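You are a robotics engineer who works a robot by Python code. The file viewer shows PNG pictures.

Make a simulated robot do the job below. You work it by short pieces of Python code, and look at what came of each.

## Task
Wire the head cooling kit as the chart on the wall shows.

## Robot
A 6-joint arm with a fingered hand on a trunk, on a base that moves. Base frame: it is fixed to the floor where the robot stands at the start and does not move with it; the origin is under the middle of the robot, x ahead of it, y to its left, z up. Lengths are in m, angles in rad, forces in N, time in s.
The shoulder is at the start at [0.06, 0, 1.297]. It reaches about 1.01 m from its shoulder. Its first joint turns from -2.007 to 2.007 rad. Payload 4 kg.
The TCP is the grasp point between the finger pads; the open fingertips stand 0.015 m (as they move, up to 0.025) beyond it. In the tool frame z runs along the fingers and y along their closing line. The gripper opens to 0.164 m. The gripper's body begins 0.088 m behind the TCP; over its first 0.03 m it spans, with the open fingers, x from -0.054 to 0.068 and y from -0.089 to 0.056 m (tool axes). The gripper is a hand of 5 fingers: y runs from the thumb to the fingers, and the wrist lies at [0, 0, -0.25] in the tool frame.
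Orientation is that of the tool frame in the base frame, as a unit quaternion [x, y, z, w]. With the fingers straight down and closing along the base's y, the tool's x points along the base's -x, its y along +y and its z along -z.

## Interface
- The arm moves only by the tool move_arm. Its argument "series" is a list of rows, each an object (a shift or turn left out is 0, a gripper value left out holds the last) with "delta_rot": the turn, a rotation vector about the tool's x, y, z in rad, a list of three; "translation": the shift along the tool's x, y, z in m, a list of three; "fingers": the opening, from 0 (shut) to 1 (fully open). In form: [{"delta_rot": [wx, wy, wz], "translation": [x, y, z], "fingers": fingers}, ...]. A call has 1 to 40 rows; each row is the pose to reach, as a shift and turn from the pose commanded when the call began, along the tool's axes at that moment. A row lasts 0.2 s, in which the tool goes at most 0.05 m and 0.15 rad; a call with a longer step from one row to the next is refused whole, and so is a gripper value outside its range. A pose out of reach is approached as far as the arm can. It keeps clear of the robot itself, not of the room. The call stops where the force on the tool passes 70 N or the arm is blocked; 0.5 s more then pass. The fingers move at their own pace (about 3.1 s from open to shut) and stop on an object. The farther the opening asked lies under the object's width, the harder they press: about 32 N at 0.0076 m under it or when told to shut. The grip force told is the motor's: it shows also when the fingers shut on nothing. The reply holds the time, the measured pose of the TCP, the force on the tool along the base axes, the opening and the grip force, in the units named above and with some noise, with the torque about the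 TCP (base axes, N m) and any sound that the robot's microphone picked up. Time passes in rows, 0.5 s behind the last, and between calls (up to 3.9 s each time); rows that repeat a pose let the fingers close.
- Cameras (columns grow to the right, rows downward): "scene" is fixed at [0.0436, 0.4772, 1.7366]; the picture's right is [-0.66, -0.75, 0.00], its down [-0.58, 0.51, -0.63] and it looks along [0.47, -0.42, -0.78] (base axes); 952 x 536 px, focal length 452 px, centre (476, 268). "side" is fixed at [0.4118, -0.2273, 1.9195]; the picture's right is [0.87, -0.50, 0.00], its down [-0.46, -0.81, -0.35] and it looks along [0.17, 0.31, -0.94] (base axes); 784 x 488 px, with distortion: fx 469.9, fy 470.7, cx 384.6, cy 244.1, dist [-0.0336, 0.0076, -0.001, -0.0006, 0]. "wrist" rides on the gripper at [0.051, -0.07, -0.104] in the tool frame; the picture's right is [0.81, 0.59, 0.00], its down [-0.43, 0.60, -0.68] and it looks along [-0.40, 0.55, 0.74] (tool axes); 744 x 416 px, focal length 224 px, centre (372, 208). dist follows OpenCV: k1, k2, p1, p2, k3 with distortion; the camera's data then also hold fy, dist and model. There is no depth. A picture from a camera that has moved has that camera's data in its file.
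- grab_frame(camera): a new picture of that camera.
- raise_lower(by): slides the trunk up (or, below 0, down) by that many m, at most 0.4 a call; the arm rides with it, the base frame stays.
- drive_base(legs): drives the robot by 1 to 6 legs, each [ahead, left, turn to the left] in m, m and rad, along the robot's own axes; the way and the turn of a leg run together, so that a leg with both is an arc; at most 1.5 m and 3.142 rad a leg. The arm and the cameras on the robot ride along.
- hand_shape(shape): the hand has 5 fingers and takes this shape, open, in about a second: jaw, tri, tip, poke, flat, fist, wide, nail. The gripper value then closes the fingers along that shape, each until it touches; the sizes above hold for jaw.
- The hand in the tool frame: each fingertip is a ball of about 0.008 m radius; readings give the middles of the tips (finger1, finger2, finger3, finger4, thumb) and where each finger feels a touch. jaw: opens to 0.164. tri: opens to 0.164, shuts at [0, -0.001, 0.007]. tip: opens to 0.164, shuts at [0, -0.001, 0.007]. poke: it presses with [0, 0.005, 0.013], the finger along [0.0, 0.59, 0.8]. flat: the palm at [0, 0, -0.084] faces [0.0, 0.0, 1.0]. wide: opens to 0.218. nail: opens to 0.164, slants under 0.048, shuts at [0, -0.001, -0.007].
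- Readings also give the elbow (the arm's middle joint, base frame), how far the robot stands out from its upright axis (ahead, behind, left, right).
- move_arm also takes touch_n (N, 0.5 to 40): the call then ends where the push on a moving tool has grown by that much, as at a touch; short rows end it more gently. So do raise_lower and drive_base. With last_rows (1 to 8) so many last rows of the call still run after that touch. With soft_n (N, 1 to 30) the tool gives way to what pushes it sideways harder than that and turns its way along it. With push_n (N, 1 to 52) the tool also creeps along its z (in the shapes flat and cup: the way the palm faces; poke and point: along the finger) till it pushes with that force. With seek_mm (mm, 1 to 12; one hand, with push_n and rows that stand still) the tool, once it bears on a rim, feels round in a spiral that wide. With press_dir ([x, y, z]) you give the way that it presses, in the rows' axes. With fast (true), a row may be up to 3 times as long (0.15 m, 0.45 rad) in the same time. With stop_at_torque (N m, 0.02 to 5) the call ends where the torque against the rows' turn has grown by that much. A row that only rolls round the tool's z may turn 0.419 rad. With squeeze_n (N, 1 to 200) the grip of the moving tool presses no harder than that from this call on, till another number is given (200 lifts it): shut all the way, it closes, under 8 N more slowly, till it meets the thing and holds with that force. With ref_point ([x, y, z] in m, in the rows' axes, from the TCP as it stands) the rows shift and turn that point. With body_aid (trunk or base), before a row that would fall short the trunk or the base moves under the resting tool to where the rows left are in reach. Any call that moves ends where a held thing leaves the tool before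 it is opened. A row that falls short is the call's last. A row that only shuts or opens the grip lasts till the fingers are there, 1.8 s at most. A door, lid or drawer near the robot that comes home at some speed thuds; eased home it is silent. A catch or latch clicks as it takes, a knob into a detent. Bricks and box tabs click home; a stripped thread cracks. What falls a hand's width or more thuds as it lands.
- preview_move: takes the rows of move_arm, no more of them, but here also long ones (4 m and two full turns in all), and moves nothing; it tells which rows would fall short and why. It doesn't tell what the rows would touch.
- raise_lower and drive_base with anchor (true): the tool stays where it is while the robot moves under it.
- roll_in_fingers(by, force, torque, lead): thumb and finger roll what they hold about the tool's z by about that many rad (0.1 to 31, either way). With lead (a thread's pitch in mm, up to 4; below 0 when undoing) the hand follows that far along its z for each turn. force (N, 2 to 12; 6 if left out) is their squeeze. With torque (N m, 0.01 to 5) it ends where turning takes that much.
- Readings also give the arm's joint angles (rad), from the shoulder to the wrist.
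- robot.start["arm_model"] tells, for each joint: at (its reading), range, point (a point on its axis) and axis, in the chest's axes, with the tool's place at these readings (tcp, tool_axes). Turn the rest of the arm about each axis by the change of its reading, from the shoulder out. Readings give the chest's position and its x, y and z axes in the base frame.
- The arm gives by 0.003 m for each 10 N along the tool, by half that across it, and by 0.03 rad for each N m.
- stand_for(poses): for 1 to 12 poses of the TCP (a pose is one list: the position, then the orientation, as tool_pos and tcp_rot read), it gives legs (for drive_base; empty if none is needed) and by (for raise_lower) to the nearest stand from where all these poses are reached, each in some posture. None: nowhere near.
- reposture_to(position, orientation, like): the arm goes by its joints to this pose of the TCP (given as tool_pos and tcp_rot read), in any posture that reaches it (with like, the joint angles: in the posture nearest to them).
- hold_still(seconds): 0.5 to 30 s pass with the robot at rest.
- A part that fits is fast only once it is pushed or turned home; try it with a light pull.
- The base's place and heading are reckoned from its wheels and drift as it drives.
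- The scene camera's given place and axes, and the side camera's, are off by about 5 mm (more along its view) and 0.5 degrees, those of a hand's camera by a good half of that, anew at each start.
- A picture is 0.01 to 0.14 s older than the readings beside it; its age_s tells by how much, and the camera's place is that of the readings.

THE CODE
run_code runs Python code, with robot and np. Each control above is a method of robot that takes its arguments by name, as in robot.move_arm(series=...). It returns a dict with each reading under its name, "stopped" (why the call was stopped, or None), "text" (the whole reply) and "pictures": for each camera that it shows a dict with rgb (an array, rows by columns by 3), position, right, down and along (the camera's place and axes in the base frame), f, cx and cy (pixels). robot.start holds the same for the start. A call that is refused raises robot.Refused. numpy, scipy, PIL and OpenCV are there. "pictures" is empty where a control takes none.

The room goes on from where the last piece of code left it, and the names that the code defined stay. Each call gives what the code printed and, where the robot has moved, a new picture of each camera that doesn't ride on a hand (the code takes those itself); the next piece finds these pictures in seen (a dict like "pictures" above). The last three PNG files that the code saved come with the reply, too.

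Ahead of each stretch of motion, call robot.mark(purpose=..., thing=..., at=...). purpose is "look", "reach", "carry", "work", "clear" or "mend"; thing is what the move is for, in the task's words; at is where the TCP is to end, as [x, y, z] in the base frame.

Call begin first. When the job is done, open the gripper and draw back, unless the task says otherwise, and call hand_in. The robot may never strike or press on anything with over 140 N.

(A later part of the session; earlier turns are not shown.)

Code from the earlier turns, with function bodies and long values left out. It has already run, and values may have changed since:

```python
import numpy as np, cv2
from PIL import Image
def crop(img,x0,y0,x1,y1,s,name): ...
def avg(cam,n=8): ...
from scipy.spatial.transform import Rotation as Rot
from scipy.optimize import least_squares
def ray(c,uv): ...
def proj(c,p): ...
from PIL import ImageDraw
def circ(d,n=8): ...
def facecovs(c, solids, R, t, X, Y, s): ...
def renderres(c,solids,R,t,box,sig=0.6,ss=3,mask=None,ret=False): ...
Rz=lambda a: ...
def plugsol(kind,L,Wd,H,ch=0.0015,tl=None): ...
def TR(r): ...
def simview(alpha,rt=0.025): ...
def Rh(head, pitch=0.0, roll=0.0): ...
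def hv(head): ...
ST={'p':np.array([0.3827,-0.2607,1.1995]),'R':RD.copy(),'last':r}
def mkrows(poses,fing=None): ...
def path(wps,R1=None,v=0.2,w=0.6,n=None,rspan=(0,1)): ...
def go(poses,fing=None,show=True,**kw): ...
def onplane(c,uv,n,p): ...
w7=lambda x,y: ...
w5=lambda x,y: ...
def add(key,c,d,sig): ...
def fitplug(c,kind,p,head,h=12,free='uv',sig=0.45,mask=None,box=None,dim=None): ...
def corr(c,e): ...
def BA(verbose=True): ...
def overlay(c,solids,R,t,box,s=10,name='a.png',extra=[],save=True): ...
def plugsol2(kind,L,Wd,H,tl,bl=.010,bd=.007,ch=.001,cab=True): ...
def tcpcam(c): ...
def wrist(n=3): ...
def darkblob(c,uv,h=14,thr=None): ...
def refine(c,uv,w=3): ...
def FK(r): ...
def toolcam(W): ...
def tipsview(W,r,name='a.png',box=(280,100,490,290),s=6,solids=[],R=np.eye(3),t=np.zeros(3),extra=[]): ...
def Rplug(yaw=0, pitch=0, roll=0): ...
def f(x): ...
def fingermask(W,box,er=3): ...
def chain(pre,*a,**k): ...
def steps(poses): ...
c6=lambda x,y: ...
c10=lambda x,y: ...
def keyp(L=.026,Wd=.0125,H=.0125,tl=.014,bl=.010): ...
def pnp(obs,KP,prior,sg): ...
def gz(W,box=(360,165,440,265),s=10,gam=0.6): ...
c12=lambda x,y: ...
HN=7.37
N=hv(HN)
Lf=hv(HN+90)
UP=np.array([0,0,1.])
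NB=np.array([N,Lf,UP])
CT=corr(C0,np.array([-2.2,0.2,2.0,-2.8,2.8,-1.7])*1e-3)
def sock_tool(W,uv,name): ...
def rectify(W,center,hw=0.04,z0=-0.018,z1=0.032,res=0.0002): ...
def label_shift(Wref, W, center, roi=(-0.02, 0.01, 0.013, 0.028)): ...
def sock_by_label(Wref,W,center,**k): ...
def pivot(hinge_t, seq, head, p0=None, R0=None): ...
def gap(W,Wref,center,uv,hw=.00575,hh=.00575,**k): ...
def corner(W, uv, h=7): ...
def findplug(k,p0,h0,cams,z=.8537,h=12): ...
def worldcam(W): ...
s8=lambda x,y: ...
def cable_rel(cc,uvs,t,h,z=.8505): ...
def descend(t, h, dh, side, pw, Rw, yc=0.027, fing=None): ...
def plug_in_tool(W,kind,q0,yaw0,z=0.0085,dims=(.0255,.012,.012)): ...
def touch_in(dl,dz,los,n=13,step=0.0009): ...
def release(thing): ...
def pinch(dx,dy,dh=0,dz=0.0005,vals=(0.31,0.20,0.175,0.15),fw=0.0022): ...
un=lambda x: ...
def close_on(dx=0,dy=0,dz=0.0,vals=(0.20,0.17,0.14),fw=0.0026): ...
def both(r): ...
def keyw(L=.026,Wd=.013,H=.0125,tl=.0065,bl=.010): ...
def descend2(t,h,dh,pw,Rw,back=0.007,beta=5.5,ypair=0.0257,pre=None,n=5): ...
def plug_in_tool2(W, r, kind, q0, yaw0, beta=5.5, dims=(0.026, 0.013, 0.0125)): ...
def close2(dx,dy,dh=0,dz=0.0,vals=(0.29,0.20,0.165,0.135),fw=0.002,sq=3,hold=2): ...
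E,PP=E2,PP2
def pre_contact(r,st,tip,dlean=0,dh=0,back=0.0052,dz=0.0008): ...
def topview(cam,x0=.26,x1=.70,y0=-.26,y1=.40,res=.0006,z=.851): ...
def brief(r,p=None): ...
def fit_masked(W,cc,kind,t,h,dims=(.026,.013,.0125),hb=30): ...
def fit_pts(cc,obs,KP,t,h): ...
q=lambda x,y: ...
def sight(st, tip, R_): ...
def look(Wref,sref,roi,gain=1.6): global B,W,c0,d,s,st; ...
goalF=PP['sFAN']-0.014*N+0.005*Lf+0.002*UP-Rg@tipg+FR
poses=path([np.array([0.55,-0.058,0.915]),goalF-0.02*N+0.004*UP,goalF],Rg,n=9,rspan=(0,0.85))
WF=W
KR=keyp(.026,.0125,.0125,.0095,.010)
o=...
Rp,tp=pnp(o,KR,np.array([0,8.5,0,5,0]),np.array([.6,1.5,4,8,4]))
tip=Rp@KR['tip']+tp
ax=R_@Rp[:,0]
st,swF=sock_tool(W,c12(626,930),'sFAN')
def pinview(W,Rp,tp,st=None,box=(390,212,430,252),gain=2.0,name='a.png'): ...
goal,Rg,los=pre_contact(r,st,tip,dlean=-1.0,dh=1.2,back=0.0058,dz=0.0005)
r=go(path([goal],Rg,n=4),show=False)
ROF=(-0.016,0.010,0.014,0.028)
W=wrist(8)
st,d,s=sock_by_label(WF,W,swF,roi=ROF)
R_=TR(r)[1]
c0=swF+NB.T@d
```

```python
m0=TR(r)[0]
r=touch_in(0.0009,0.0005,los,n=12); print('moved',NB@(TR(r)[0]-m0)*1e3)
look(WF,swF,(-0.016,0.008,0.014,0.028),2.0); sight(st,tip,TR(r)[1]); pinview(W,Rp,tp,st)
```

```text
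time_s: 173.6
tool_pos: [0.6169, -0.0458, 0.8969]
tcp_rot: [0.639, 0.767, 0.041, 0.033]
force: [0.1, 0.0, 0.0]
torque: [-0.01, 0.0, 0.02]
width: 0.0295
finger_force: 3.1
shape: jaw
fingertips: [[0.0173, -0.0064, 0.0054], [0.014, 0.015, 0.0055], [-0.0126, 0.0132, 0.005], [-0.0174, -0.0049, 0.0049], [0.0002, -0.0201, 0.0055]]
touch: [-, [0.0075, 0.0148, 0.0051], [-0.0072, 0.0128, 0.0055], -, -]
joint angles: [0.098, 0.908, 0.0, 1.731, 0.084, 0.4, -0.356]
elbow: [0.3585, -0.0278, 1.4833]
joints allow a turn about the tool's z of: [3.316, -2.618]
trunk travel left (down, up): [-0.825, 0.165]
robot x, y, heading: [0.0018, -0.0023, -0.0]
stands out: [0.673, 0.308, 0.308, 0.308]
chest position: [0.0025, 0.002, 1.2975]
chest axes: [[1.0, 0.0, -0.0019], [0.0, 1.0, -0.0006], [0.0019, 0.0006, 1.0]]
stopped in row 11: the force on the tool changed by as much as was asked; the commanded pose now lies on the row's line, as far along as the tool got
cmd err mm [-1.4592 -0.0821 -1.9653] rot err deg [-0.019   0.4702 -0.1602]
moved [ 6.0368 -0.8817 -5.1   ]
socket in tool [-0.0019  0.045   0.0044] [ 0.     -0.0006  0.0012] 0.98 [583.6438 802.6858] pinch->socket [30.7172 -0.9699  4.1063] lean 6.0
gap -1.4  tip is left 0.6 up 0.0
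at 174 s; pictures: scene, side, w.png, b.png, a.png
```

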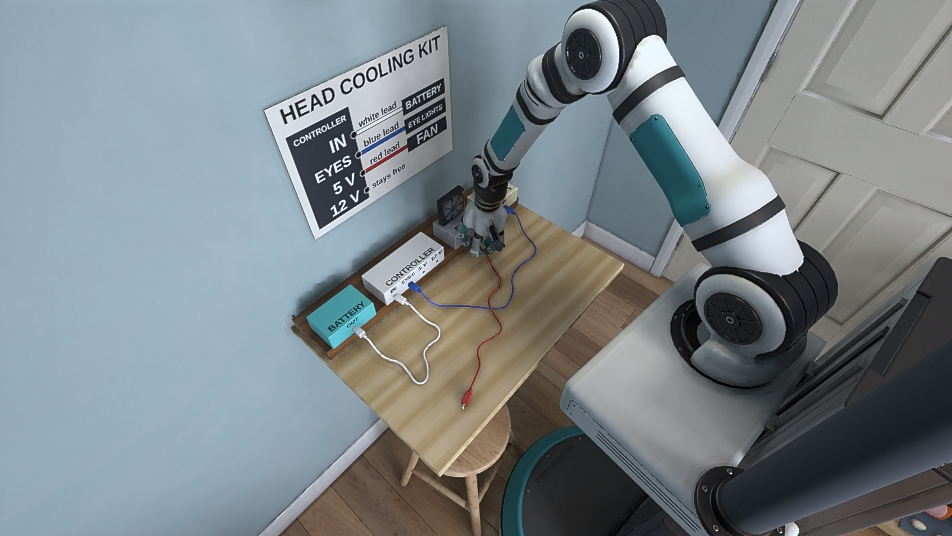

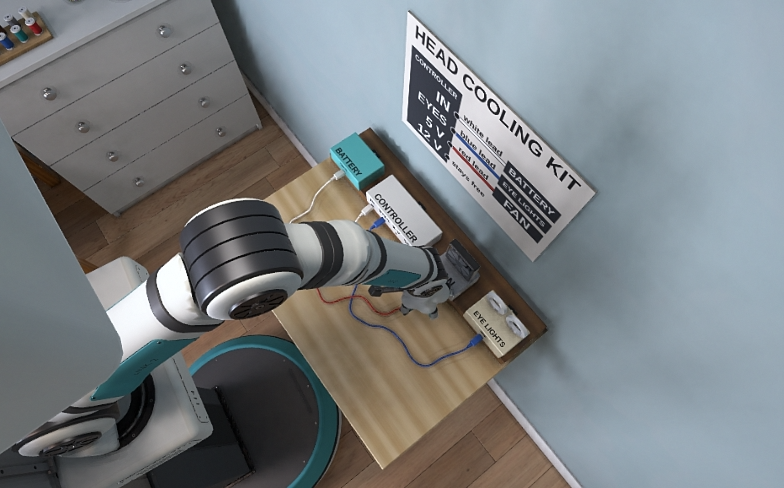

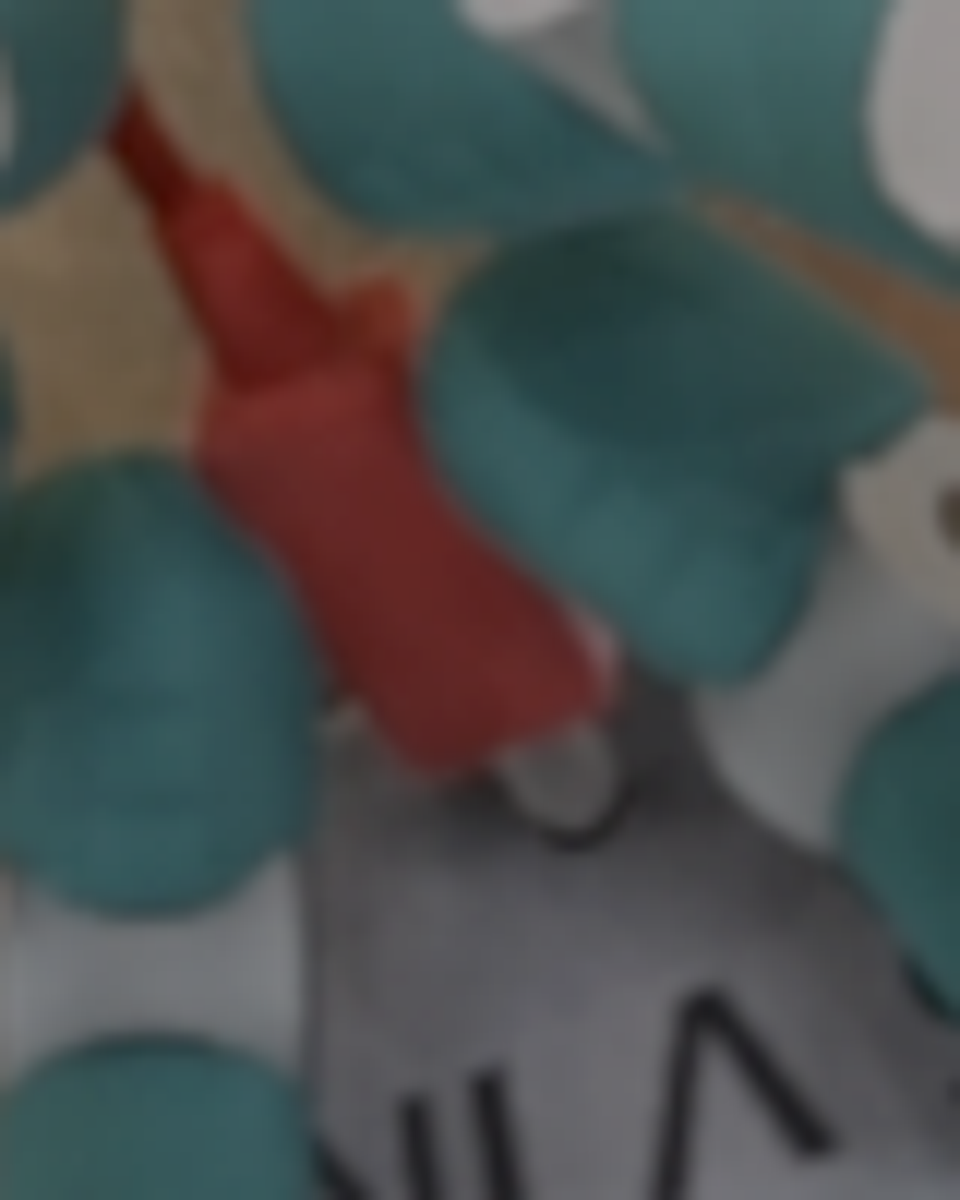

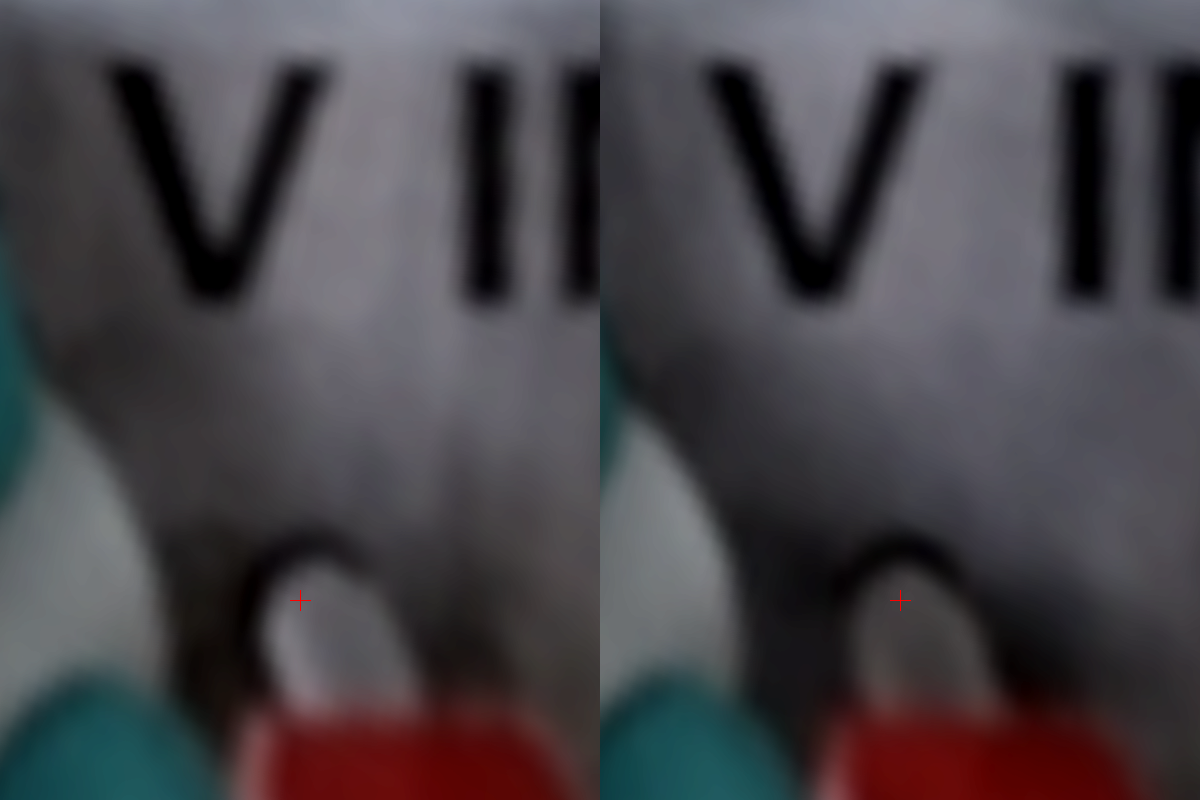

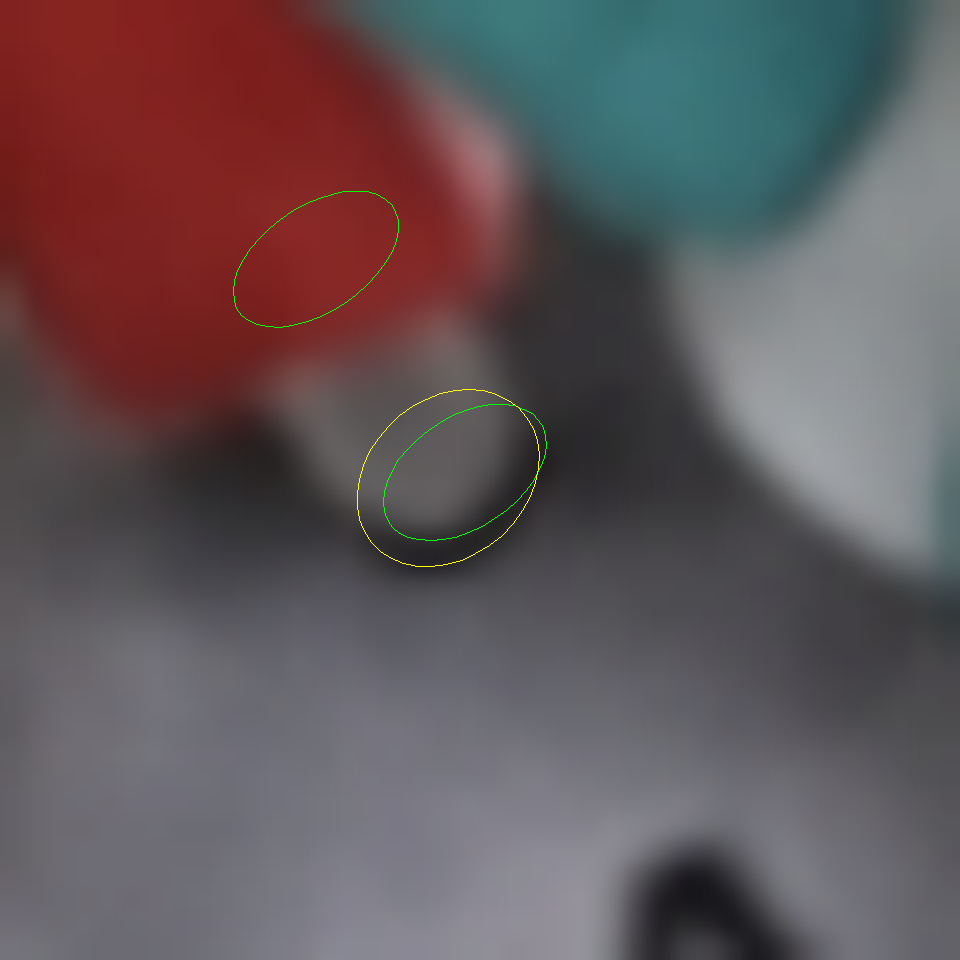

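```python
robot.mark(purpose='work',thing='red plug into the FAN',at=(ST['p']+0.012*N+0.005*UP).tolist())
m0=TR(r)[0]; Hg=np.array([0,.0145,.006])
poses=pivot(Hg,[(1.2,0.8,0.3),(2.0,2.0,1),(2.7,3.5,1.8),(3.4,5,2.7),(4.1,6.4,3.6),(4.8,7.6,4.5)],HN,p0=ST['p']-0.0003*Lf)
r=go(poses,touch_n=10,squeeze_n=6,show=False); brief(r); print('moved',NB@(TR(r)[0]-m0)*1e3,r['torque'],r['width'],r['finger_force']); look(WF,swF,(-0.016,0.006,0.014,0.028),2.0)
```

```text
None | heard None | F [-1.6  0.1 -1.2] | tips [[0.0122, 0.0113, 0.0036], [-0.0121, 0.0101, 0.0037]] | touch [None, [0.0091, 0.0105, 0.0116], [-0.0081, 0.0088, 0.0097], None, None] | pos [0.6216, -0.0447, 0.9038]
moved [4.8023 0.488  6.9   ] [0.04, 0.02, -0.03] 0.0235 0.0
socket in tool [-0.0018  0.0381  0.0134] [ 0.     -0.0002 -0.0004] 0.98 [511.0745 630.4425] pinch->socket [28.7804 -0.2378 -4.5967] lean 10.5
at 177 s; pictures: scene, side, w.png, b.png
```

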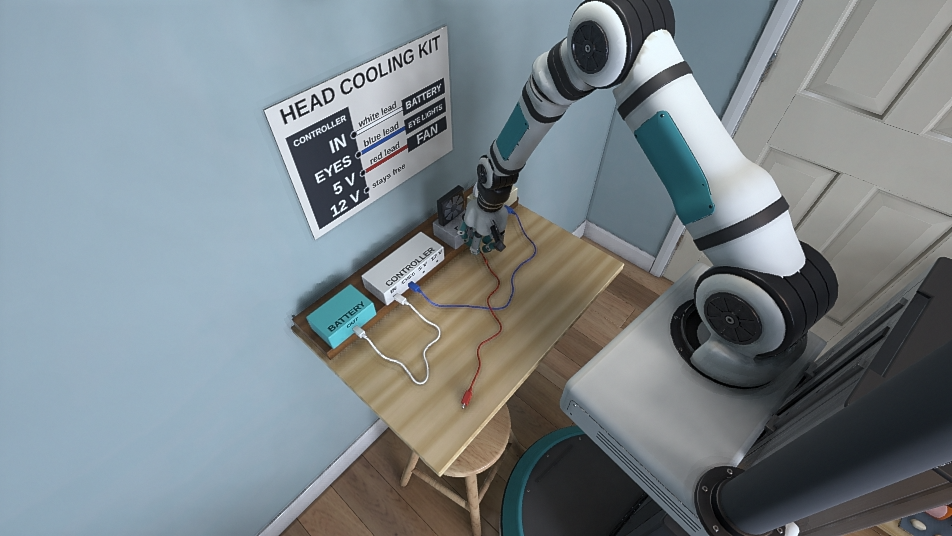

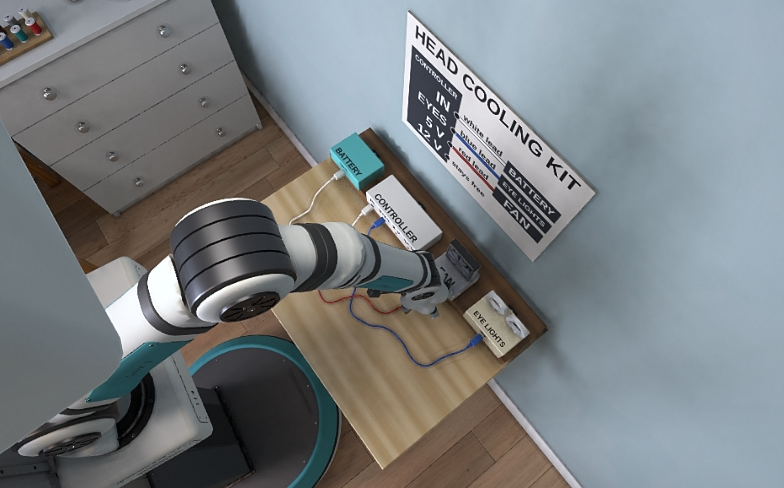

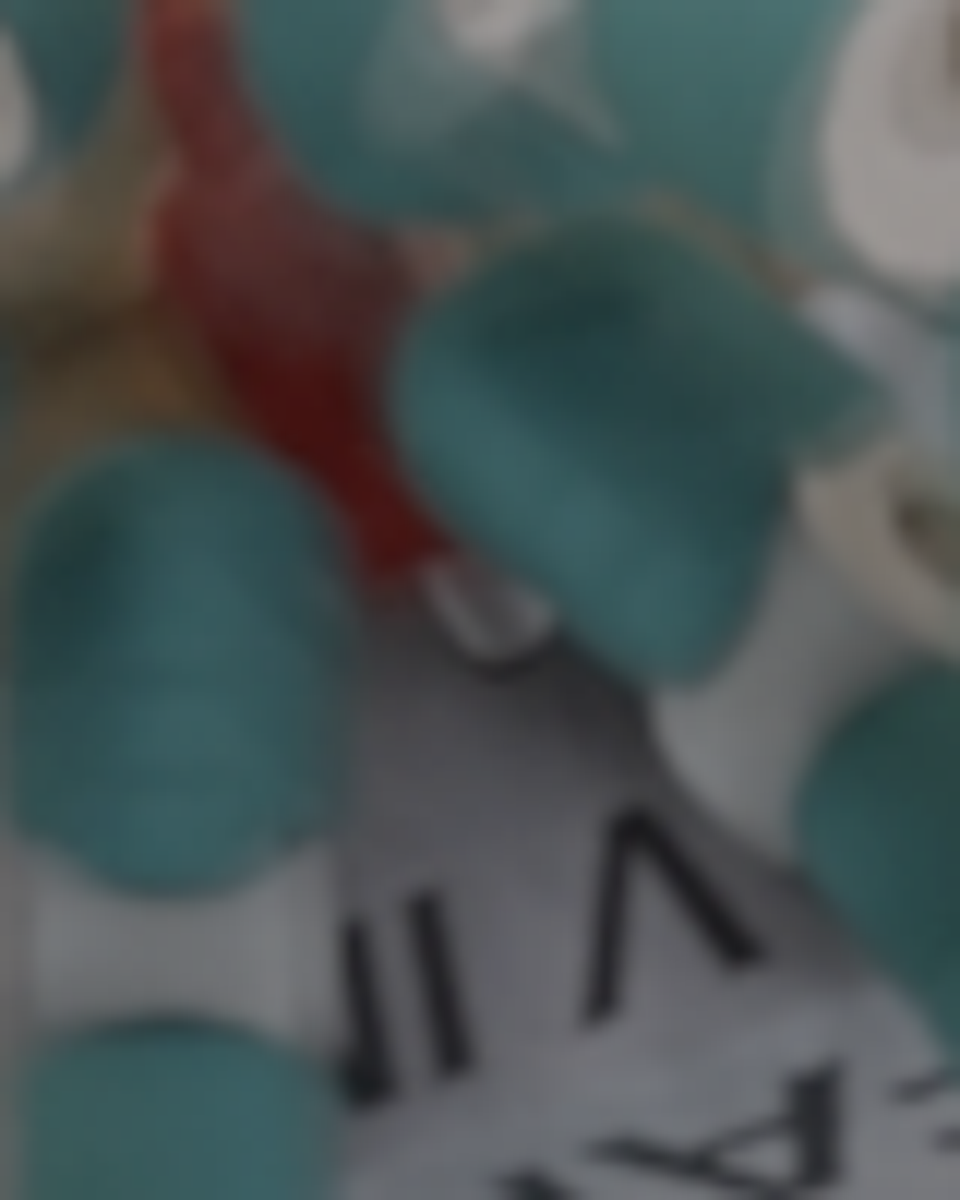

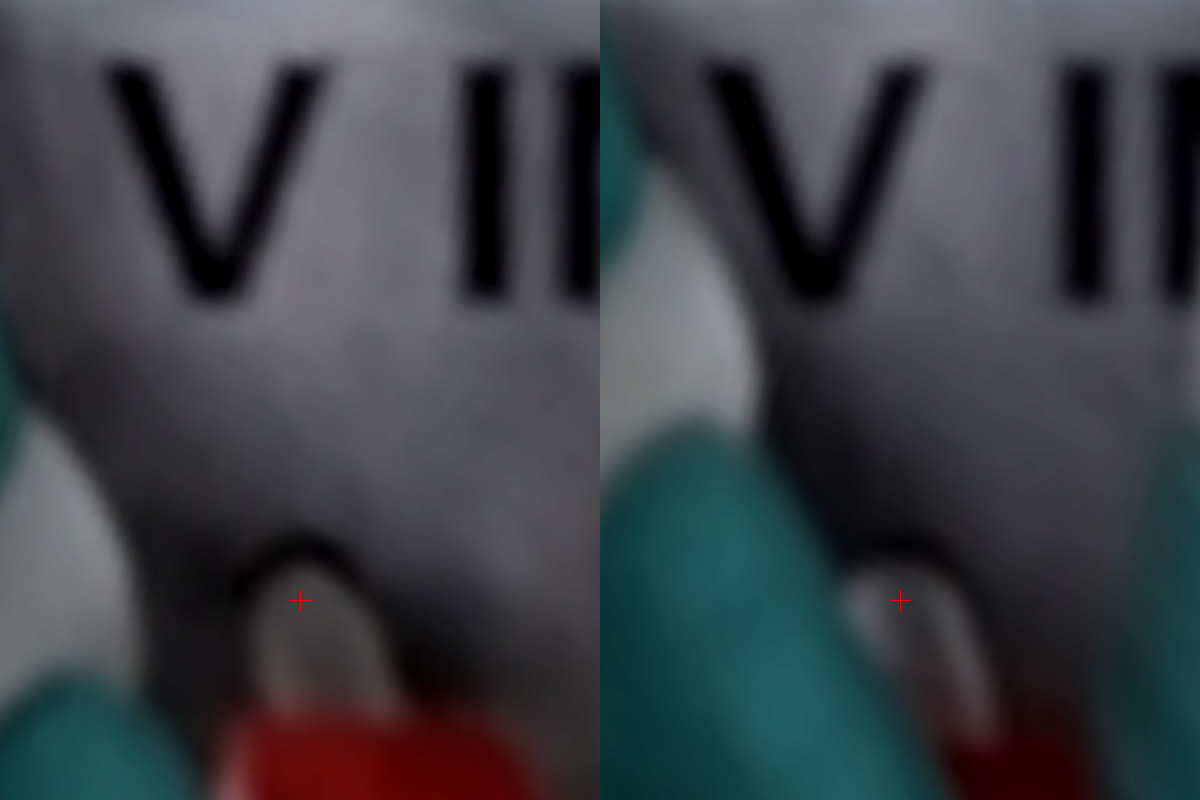

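```python
q=robot.grab_frame(camera='wrist'); print(q['text'][:900]); W=wrist(6)
gz(W,box=(330,120,470,280),s=7,gam=.6).save('w.png')
S=avg('scene',4); crop(S['rgb'],440,205,540,315,9,'s.png'); D=avg('side',4); crop(D['rgb'],370,260,480,340,9,'d.png')
```

```text
taken
at 177 s; pictures: w.png, s.png, d.png
```

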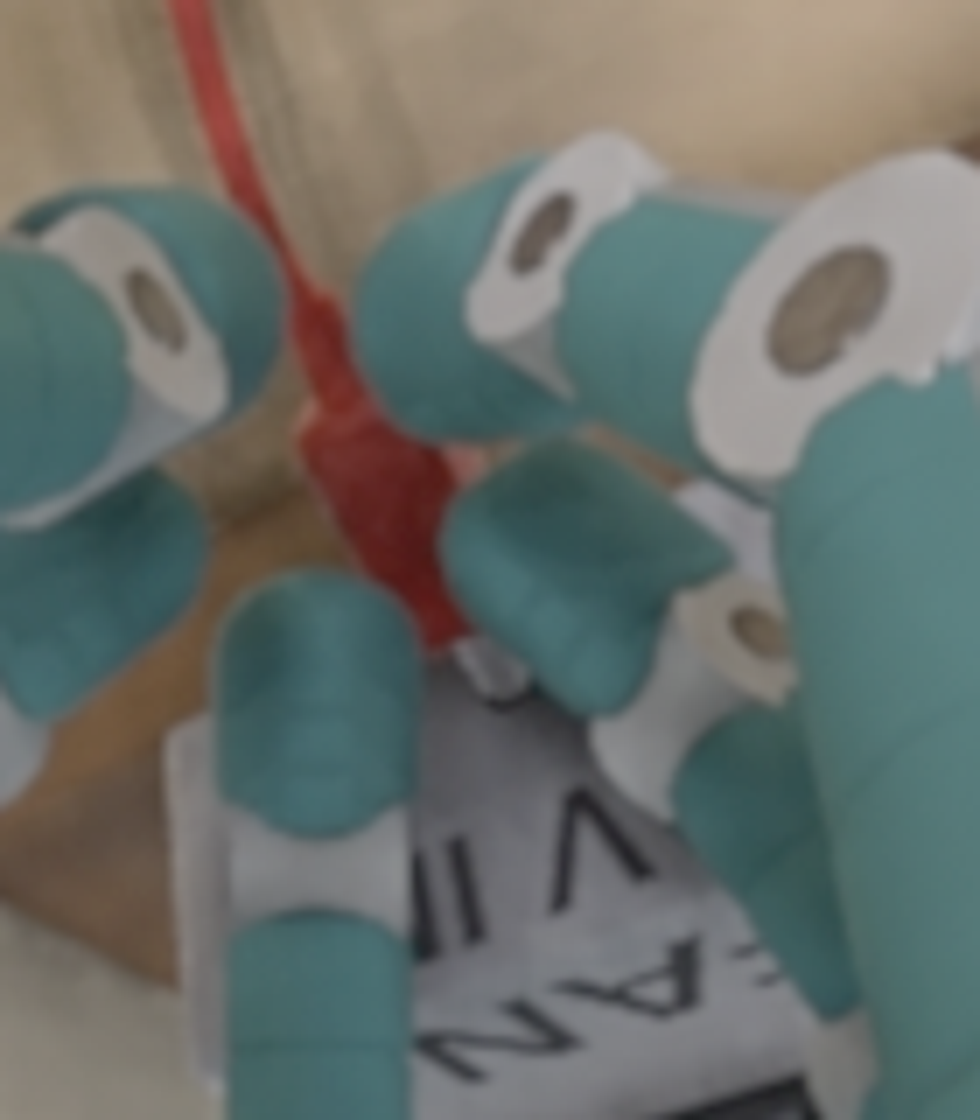

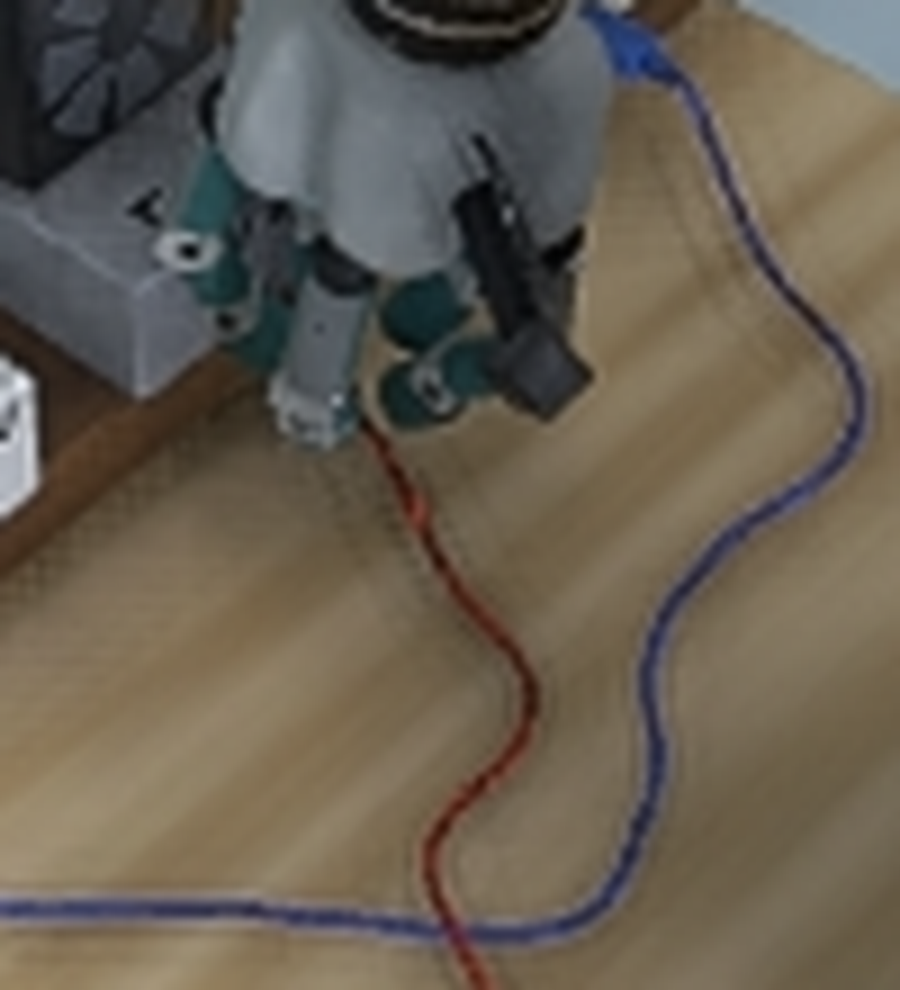

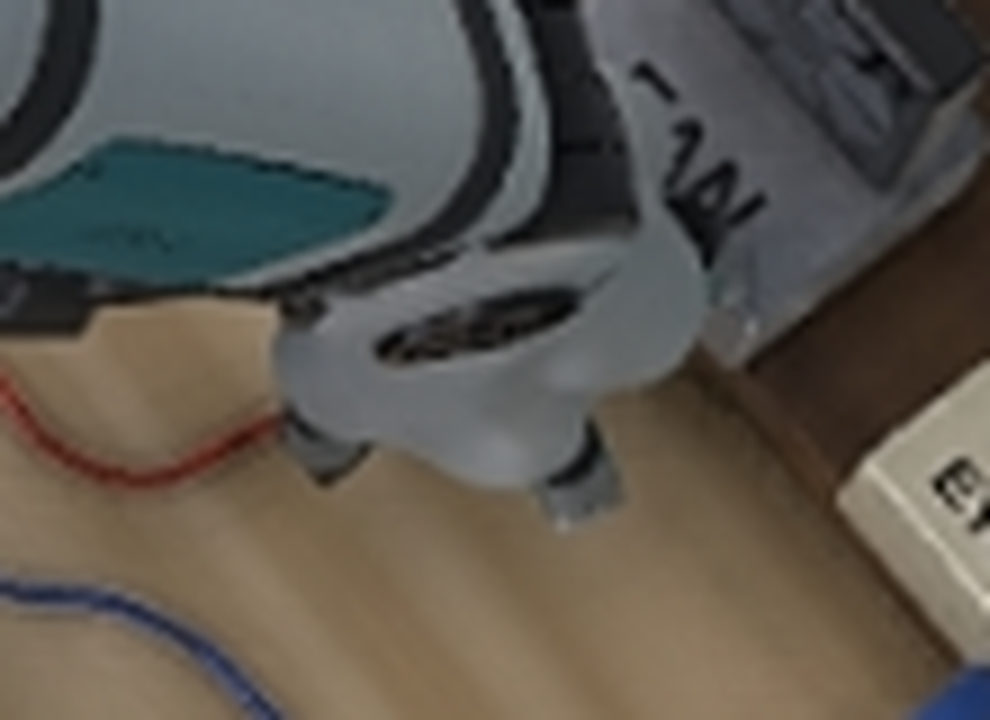

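```python
W=wrist(12); WH=W
box=(355,150,425,240)
im=Image.fromarray((255*(W['rgb']/255.)**.6).astype(np.uint8)).crop(box).resize((70*13,90*13),Image.BICUBIC); im.save('w.png')
st,d,s=sock_by_label(WF,W,swF,roi=(-0.016,0.006,0.014,0.028)); print(st,d,s)
cc,pw,Rw=worldcam(W); print(pw,ST['p'],ST['last']['tool_pos'],np.degrees(np.arcsin(Rw[2,1])))
```

```text
[-0.002   0.0387  0.0139] [ 0.     -0.0002 -0.0012] 0.95396036
[ 0.6199 -0.0438  0.9018] [ 0.6214 -0.0455  0.9033] [0.6216, -0.0447, 0.9038] 10.49601137434467
at 177 s; pictures: w.png
```

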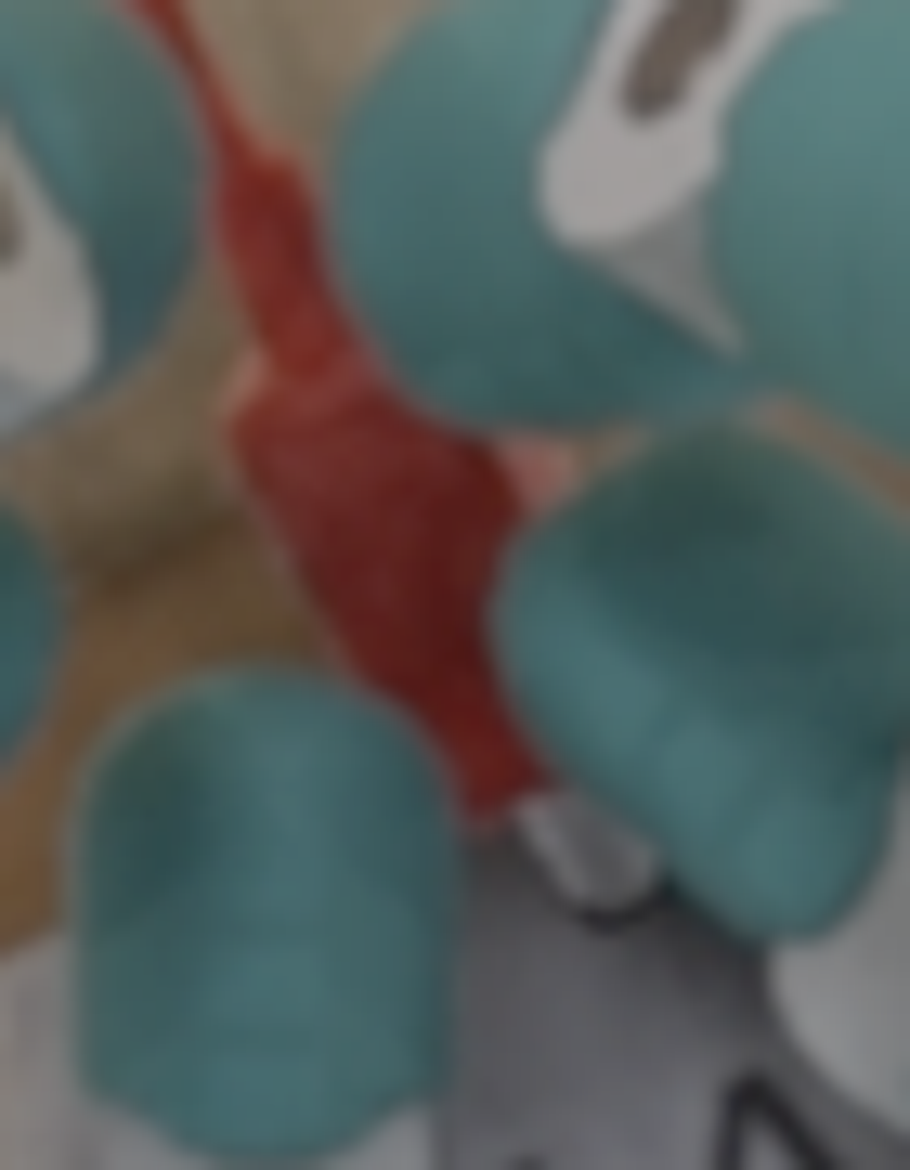

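```python
q13=lambda x,y:np.array([355+x/13,150+y/13])
c0=swF+NB.T@d
def Rworld(head,pitch,roll): return Rz(np.radians(head))@Rot.from_rotvec([0,-np.radians(pitch),0]).as_matrix()@Rot.from_rotvec([np.radians(roll),0,0]).as_matrix()
def linedist(uv,a,b): n=np.array([-(b-a)[1],(b-a)[0]]); return (uv-a)@n/np.linalg.norm(n)
def hang(x): R=Rworld(*x[:3]); tipw=c0+1e-3*(x[3]*R[:,0]+x[4]*Lf+x[5]*UP); return R,tipw-R@KR['tip']
def fres(x):
    R,t=hang(x); P=lambda k:proj(cc,R@KR[k]+t)
    return np.r_[(P('rtf')-q13(230,425))/.5,(P('boot')-q13(256,178))/.7,(P('tip')-q13(606,872))/.7,linedist(q13(480,822),P('ftf'),P('ftn'))/.5,linedist(q13(555,788),P('ftf'),P('ftn'))/.5,linedist(q13(345,680),P('rtf'),P('ftf'))/.5,(x[3]-1)/1.0,x[4]/.4,x[5]/.4,x[2]/10]
rr=least_squares(fres,np.array([7,25,0,1,0,0.])); sd=np.sqrt(np.diag(np.linalg.inv(rr.jac.T@rr.jac))); print(rr.x,sd,np.round(rr.fun,1))
RH,tH=hang(rr.x); print('centre rel socket',NB@(tH-c0)*1e3,'in tool',Rw.T@(tH-pw)*1e3)
sol=plugsol2('red',.026,.0125,.0125,.0095,.010,.007,cab=False)
Wb=dict(cc); Wb['rgb']=(255*(W['rgb']/255.)**.6).astype(np.uint8); overlay(Wb,sol,RH,tH,box,13,name='a.png')
S=corr(avg('scene',8),E['S']); overlay(S,sol,RH,tH,(455,225,515,285),16,name='b.png');
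```

```text
[ 2.0189 26.6749  7.8936  0.117  -0.4121  0.0293] [0.9821 2.4779 4.9629 0.5313 0.3087 0.3711] [-0.4  1.6  0.1 -0.2  0.9  1.4  1.8  0.3  1.5 -0.9 -1.   0.1  0.8]
centre rel socket [-19.9136   1.4531 -10.019 ] in tool [ 0.4913 17.3649 20.1168]
at 177 s; pictures: a.png, b.png
```

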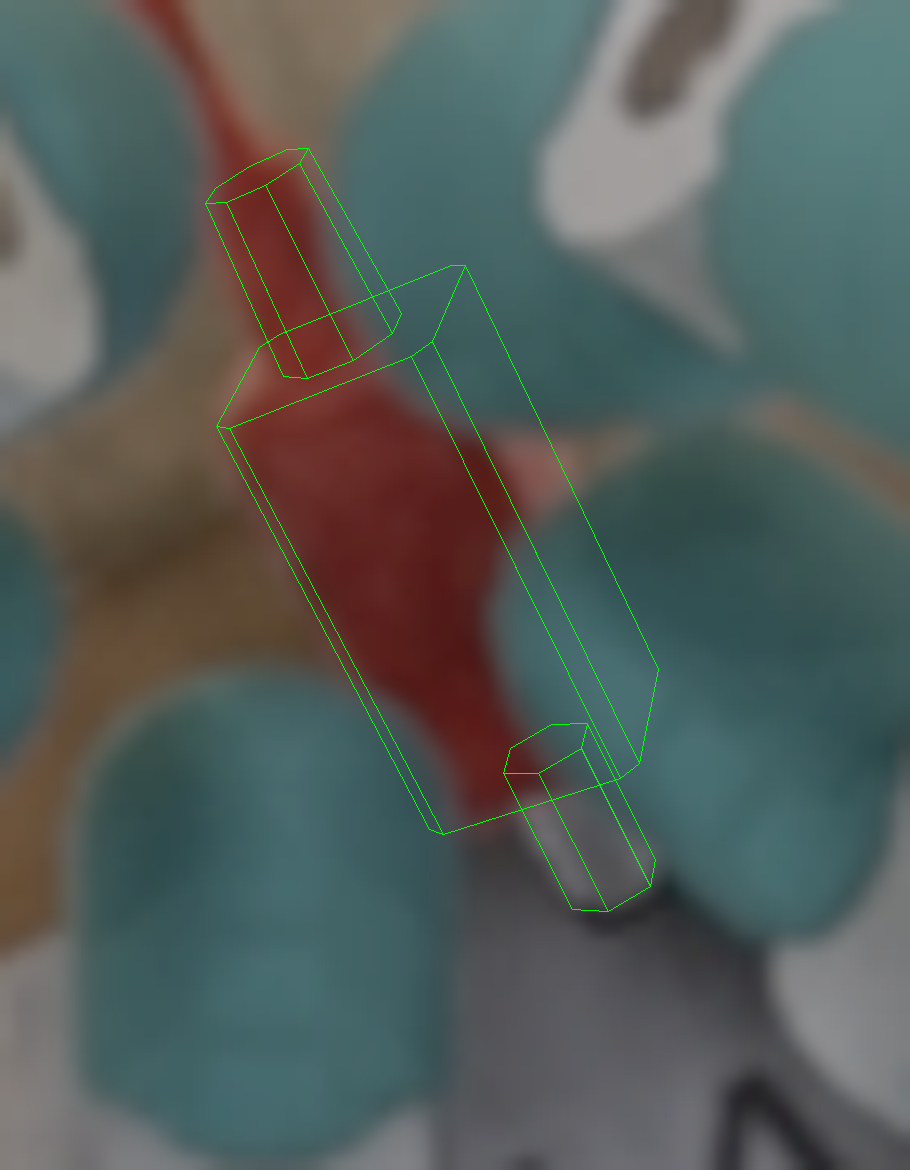

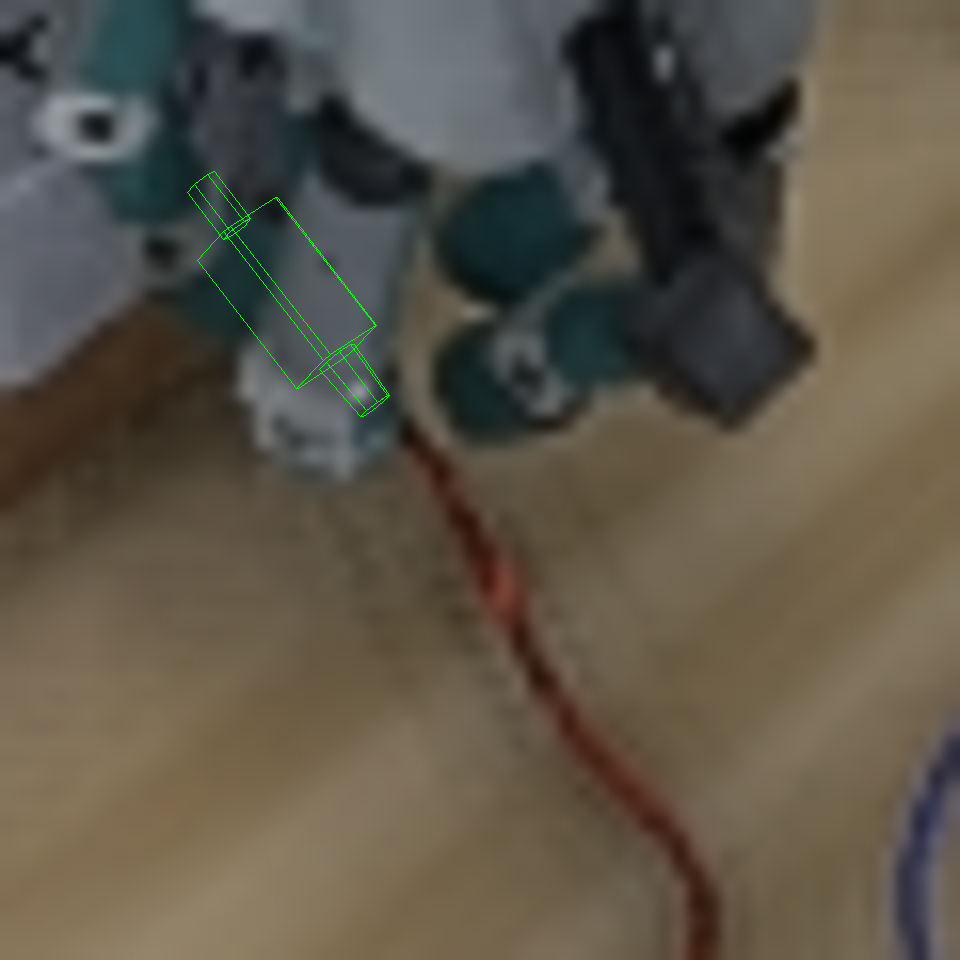

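```python
def redline(img,box,axis=0):
    x0,y0,x1,y1=box; a=img[y0:y1,x0:x1].astype(float); m=(a[...,0]-a[...,1])/(a.sum(2)+30)
    out=[]
    for i in range(m.shape[0]):
        j=m[i].argmax()
        if m[i,j]>0.2:
            lo,hi=max(j-4,0),j+5; w=np.clip(m[i,lo:hi]-0.5*m[i,j],0,None); out.append((x0+.5+(w*np.arange(lo,lo+len(w))).sum()/w.sum(),y0+i+.5))
    return np.array(out)
Lw=redline(W['rgb'],(280,0,380,165)); Ls=redline(S['rgb'],(476,252,505,300)); print(len(Lw),len(Ls))
pts=[]
for uv in Lw[::12]:
    dr_=ray(cc,uv); zs=np.linspace(.845,.895,201); P=cc['position']+np.outer((zs-cc['position'][2])/dr_[2],dr_); us=proj(S,P)
    dd=np.abs(np.interp(us[:,1],Ls[:,1],Ls[:,0],left=1e3,right=1e3)-us[:,0]); k=dd.argmin(); pts.append(P[k]); print(np.round(uv),np.round(NB@(P[k]-c0)*1e3,1),round(dd[k],2),np.round([dd[max(k-20,0)],dd[min(k+20,200)]],1))
Rn=Rh(8.5,18); pin=tH-0.007*RH[:,0]
for f,(ty,thy) in {0.27:(.0241,-.0301),0.19:(.0187,-.0236),.135:(.015,-.019)}.items():
    T=pin-Rn@np.array([0,ty,.007]); print(f,'thumb rel socket',np.round(NB@(T+Rn@np.array([0,thy,.007])-c0)*1e3,1))
```

```text
165 33
[319.   0.] [-118.3   24.5  -44.2] 0.0 [0.8 0.9]
[323.  12.] [-114.1   23.4  -43.7] 0.0 [0.9 0.9]
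[328.  24.] [-109.5   22.7  -42.5] 0.01 [0.9 1. ]
[334.  36.] [-104.6   22.   -41.5] 0.02 [1. 1.]
[339.  48.] [-99.5  20.9 -41. ] 0.0 [0.9 0.9]
[343.  60.] [-94.6  19.7 -39. ] 0.01 [0.6 0.7]
[346.  72.] [-89.8  18.2 -36.7] 0.02 [0.7 0.7]
[349.  84.] [-84.4  16.  -35.7] 0.0 [0.7 0.7]
[352.  96.] [-78.5  13.3 -35.5] 0.0 [0.7 0.7]
[354. 108.] [-72.6  10.8 -34. ] 0.0 [0.8 0.7]
[357. 120.] [-67.2   8.7 -30.5] 0.02 [0.7 0.7]
[360. 132.] [-61.    6.4 -27.7] 0.01 [0.7 0.7]
[364. 144.] [-53.9   4.4 -25.2] 0.34 [  1.1 517.3]
[371. 156.] [-61.4  11.3  -0.2] 517.24 [517.9 517.2]
0.27 thumb rel socket [-77.7   1.  -29.9]
0.19 thumb rel socket [-66.4   1.2 -26.2]
0.135 thumb rel socket [-58.5   1.4 -23.7]
at 177 s; pictures: none, as the robot has not moved
```

```python
off=ST['p']-pw; print(off)
Rn=Rh(10,17.5); tipo=np.array([0,.0234,.007]); pin=tH-0.007*RH[:,0]
Tn=pin-0.0012*N+0.001*UP-Rn@tipo+off
robot.mark(purpose='mend',thing='red plug hanging in the FAN socket',at=Tn.tolist())
R0=ST['R']; rv=Rot.from_matrix(R0.T@Rn).as_rotvec(); a0=ST['p']+R0@tipo; a1=Tn+Rn@tipo; dv=NB@(a1-a0); print(dv*1e3)
poses=[]
for u,z,k in [(.3,-.1,.1),(.65,-.12,.3),(.95,0,.55),(1,.3,.8),(1,.65,1),(1,.9,1),(1,1,1)]:
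    R=R0@Rot.from_rotvec(rv*k).as_matrix(); poses.append((a0+u*(dv[0]*N+dv[1]*Lf)+z*dv[2]*UP-R@tipo,R))
r=go(poses,0.26,squeeze_n=3,show=False); brief(r); print(r['fingertips'],r['torque'])
W=wrist(8); im=Image.fromarray((255*(W['rgb']/255.)**.6).astype(np.uint8)).crop((350,150,440,260)).resize((90*11,110*11),Image.BICUBIC); im.save('w.png')
```

```text
[ 0.0015 -0.0017  0.0015]
[-11.0186   0.92   -16.3491]
None | heard None | F [ 0.3 -0.1  0.5] | tips [[0.0171, 0.0239, 0.0069], [-0.0182, 0.0238, 0.0061]] | touch None | pos [0.6092, -0.045, 0.8851]
[[0.0279, -0.0092, 0.0057], [0.0171, 0.0239, 0.0069], [-0.0182, 0.0238, 0.0061], [-0.0266, -0.0095, 0.0056], [0.0, -0.0297, 0.0078]] [0.02, 0.02, 0.0]
at 179 s; pictures: scene, side, w.png
```

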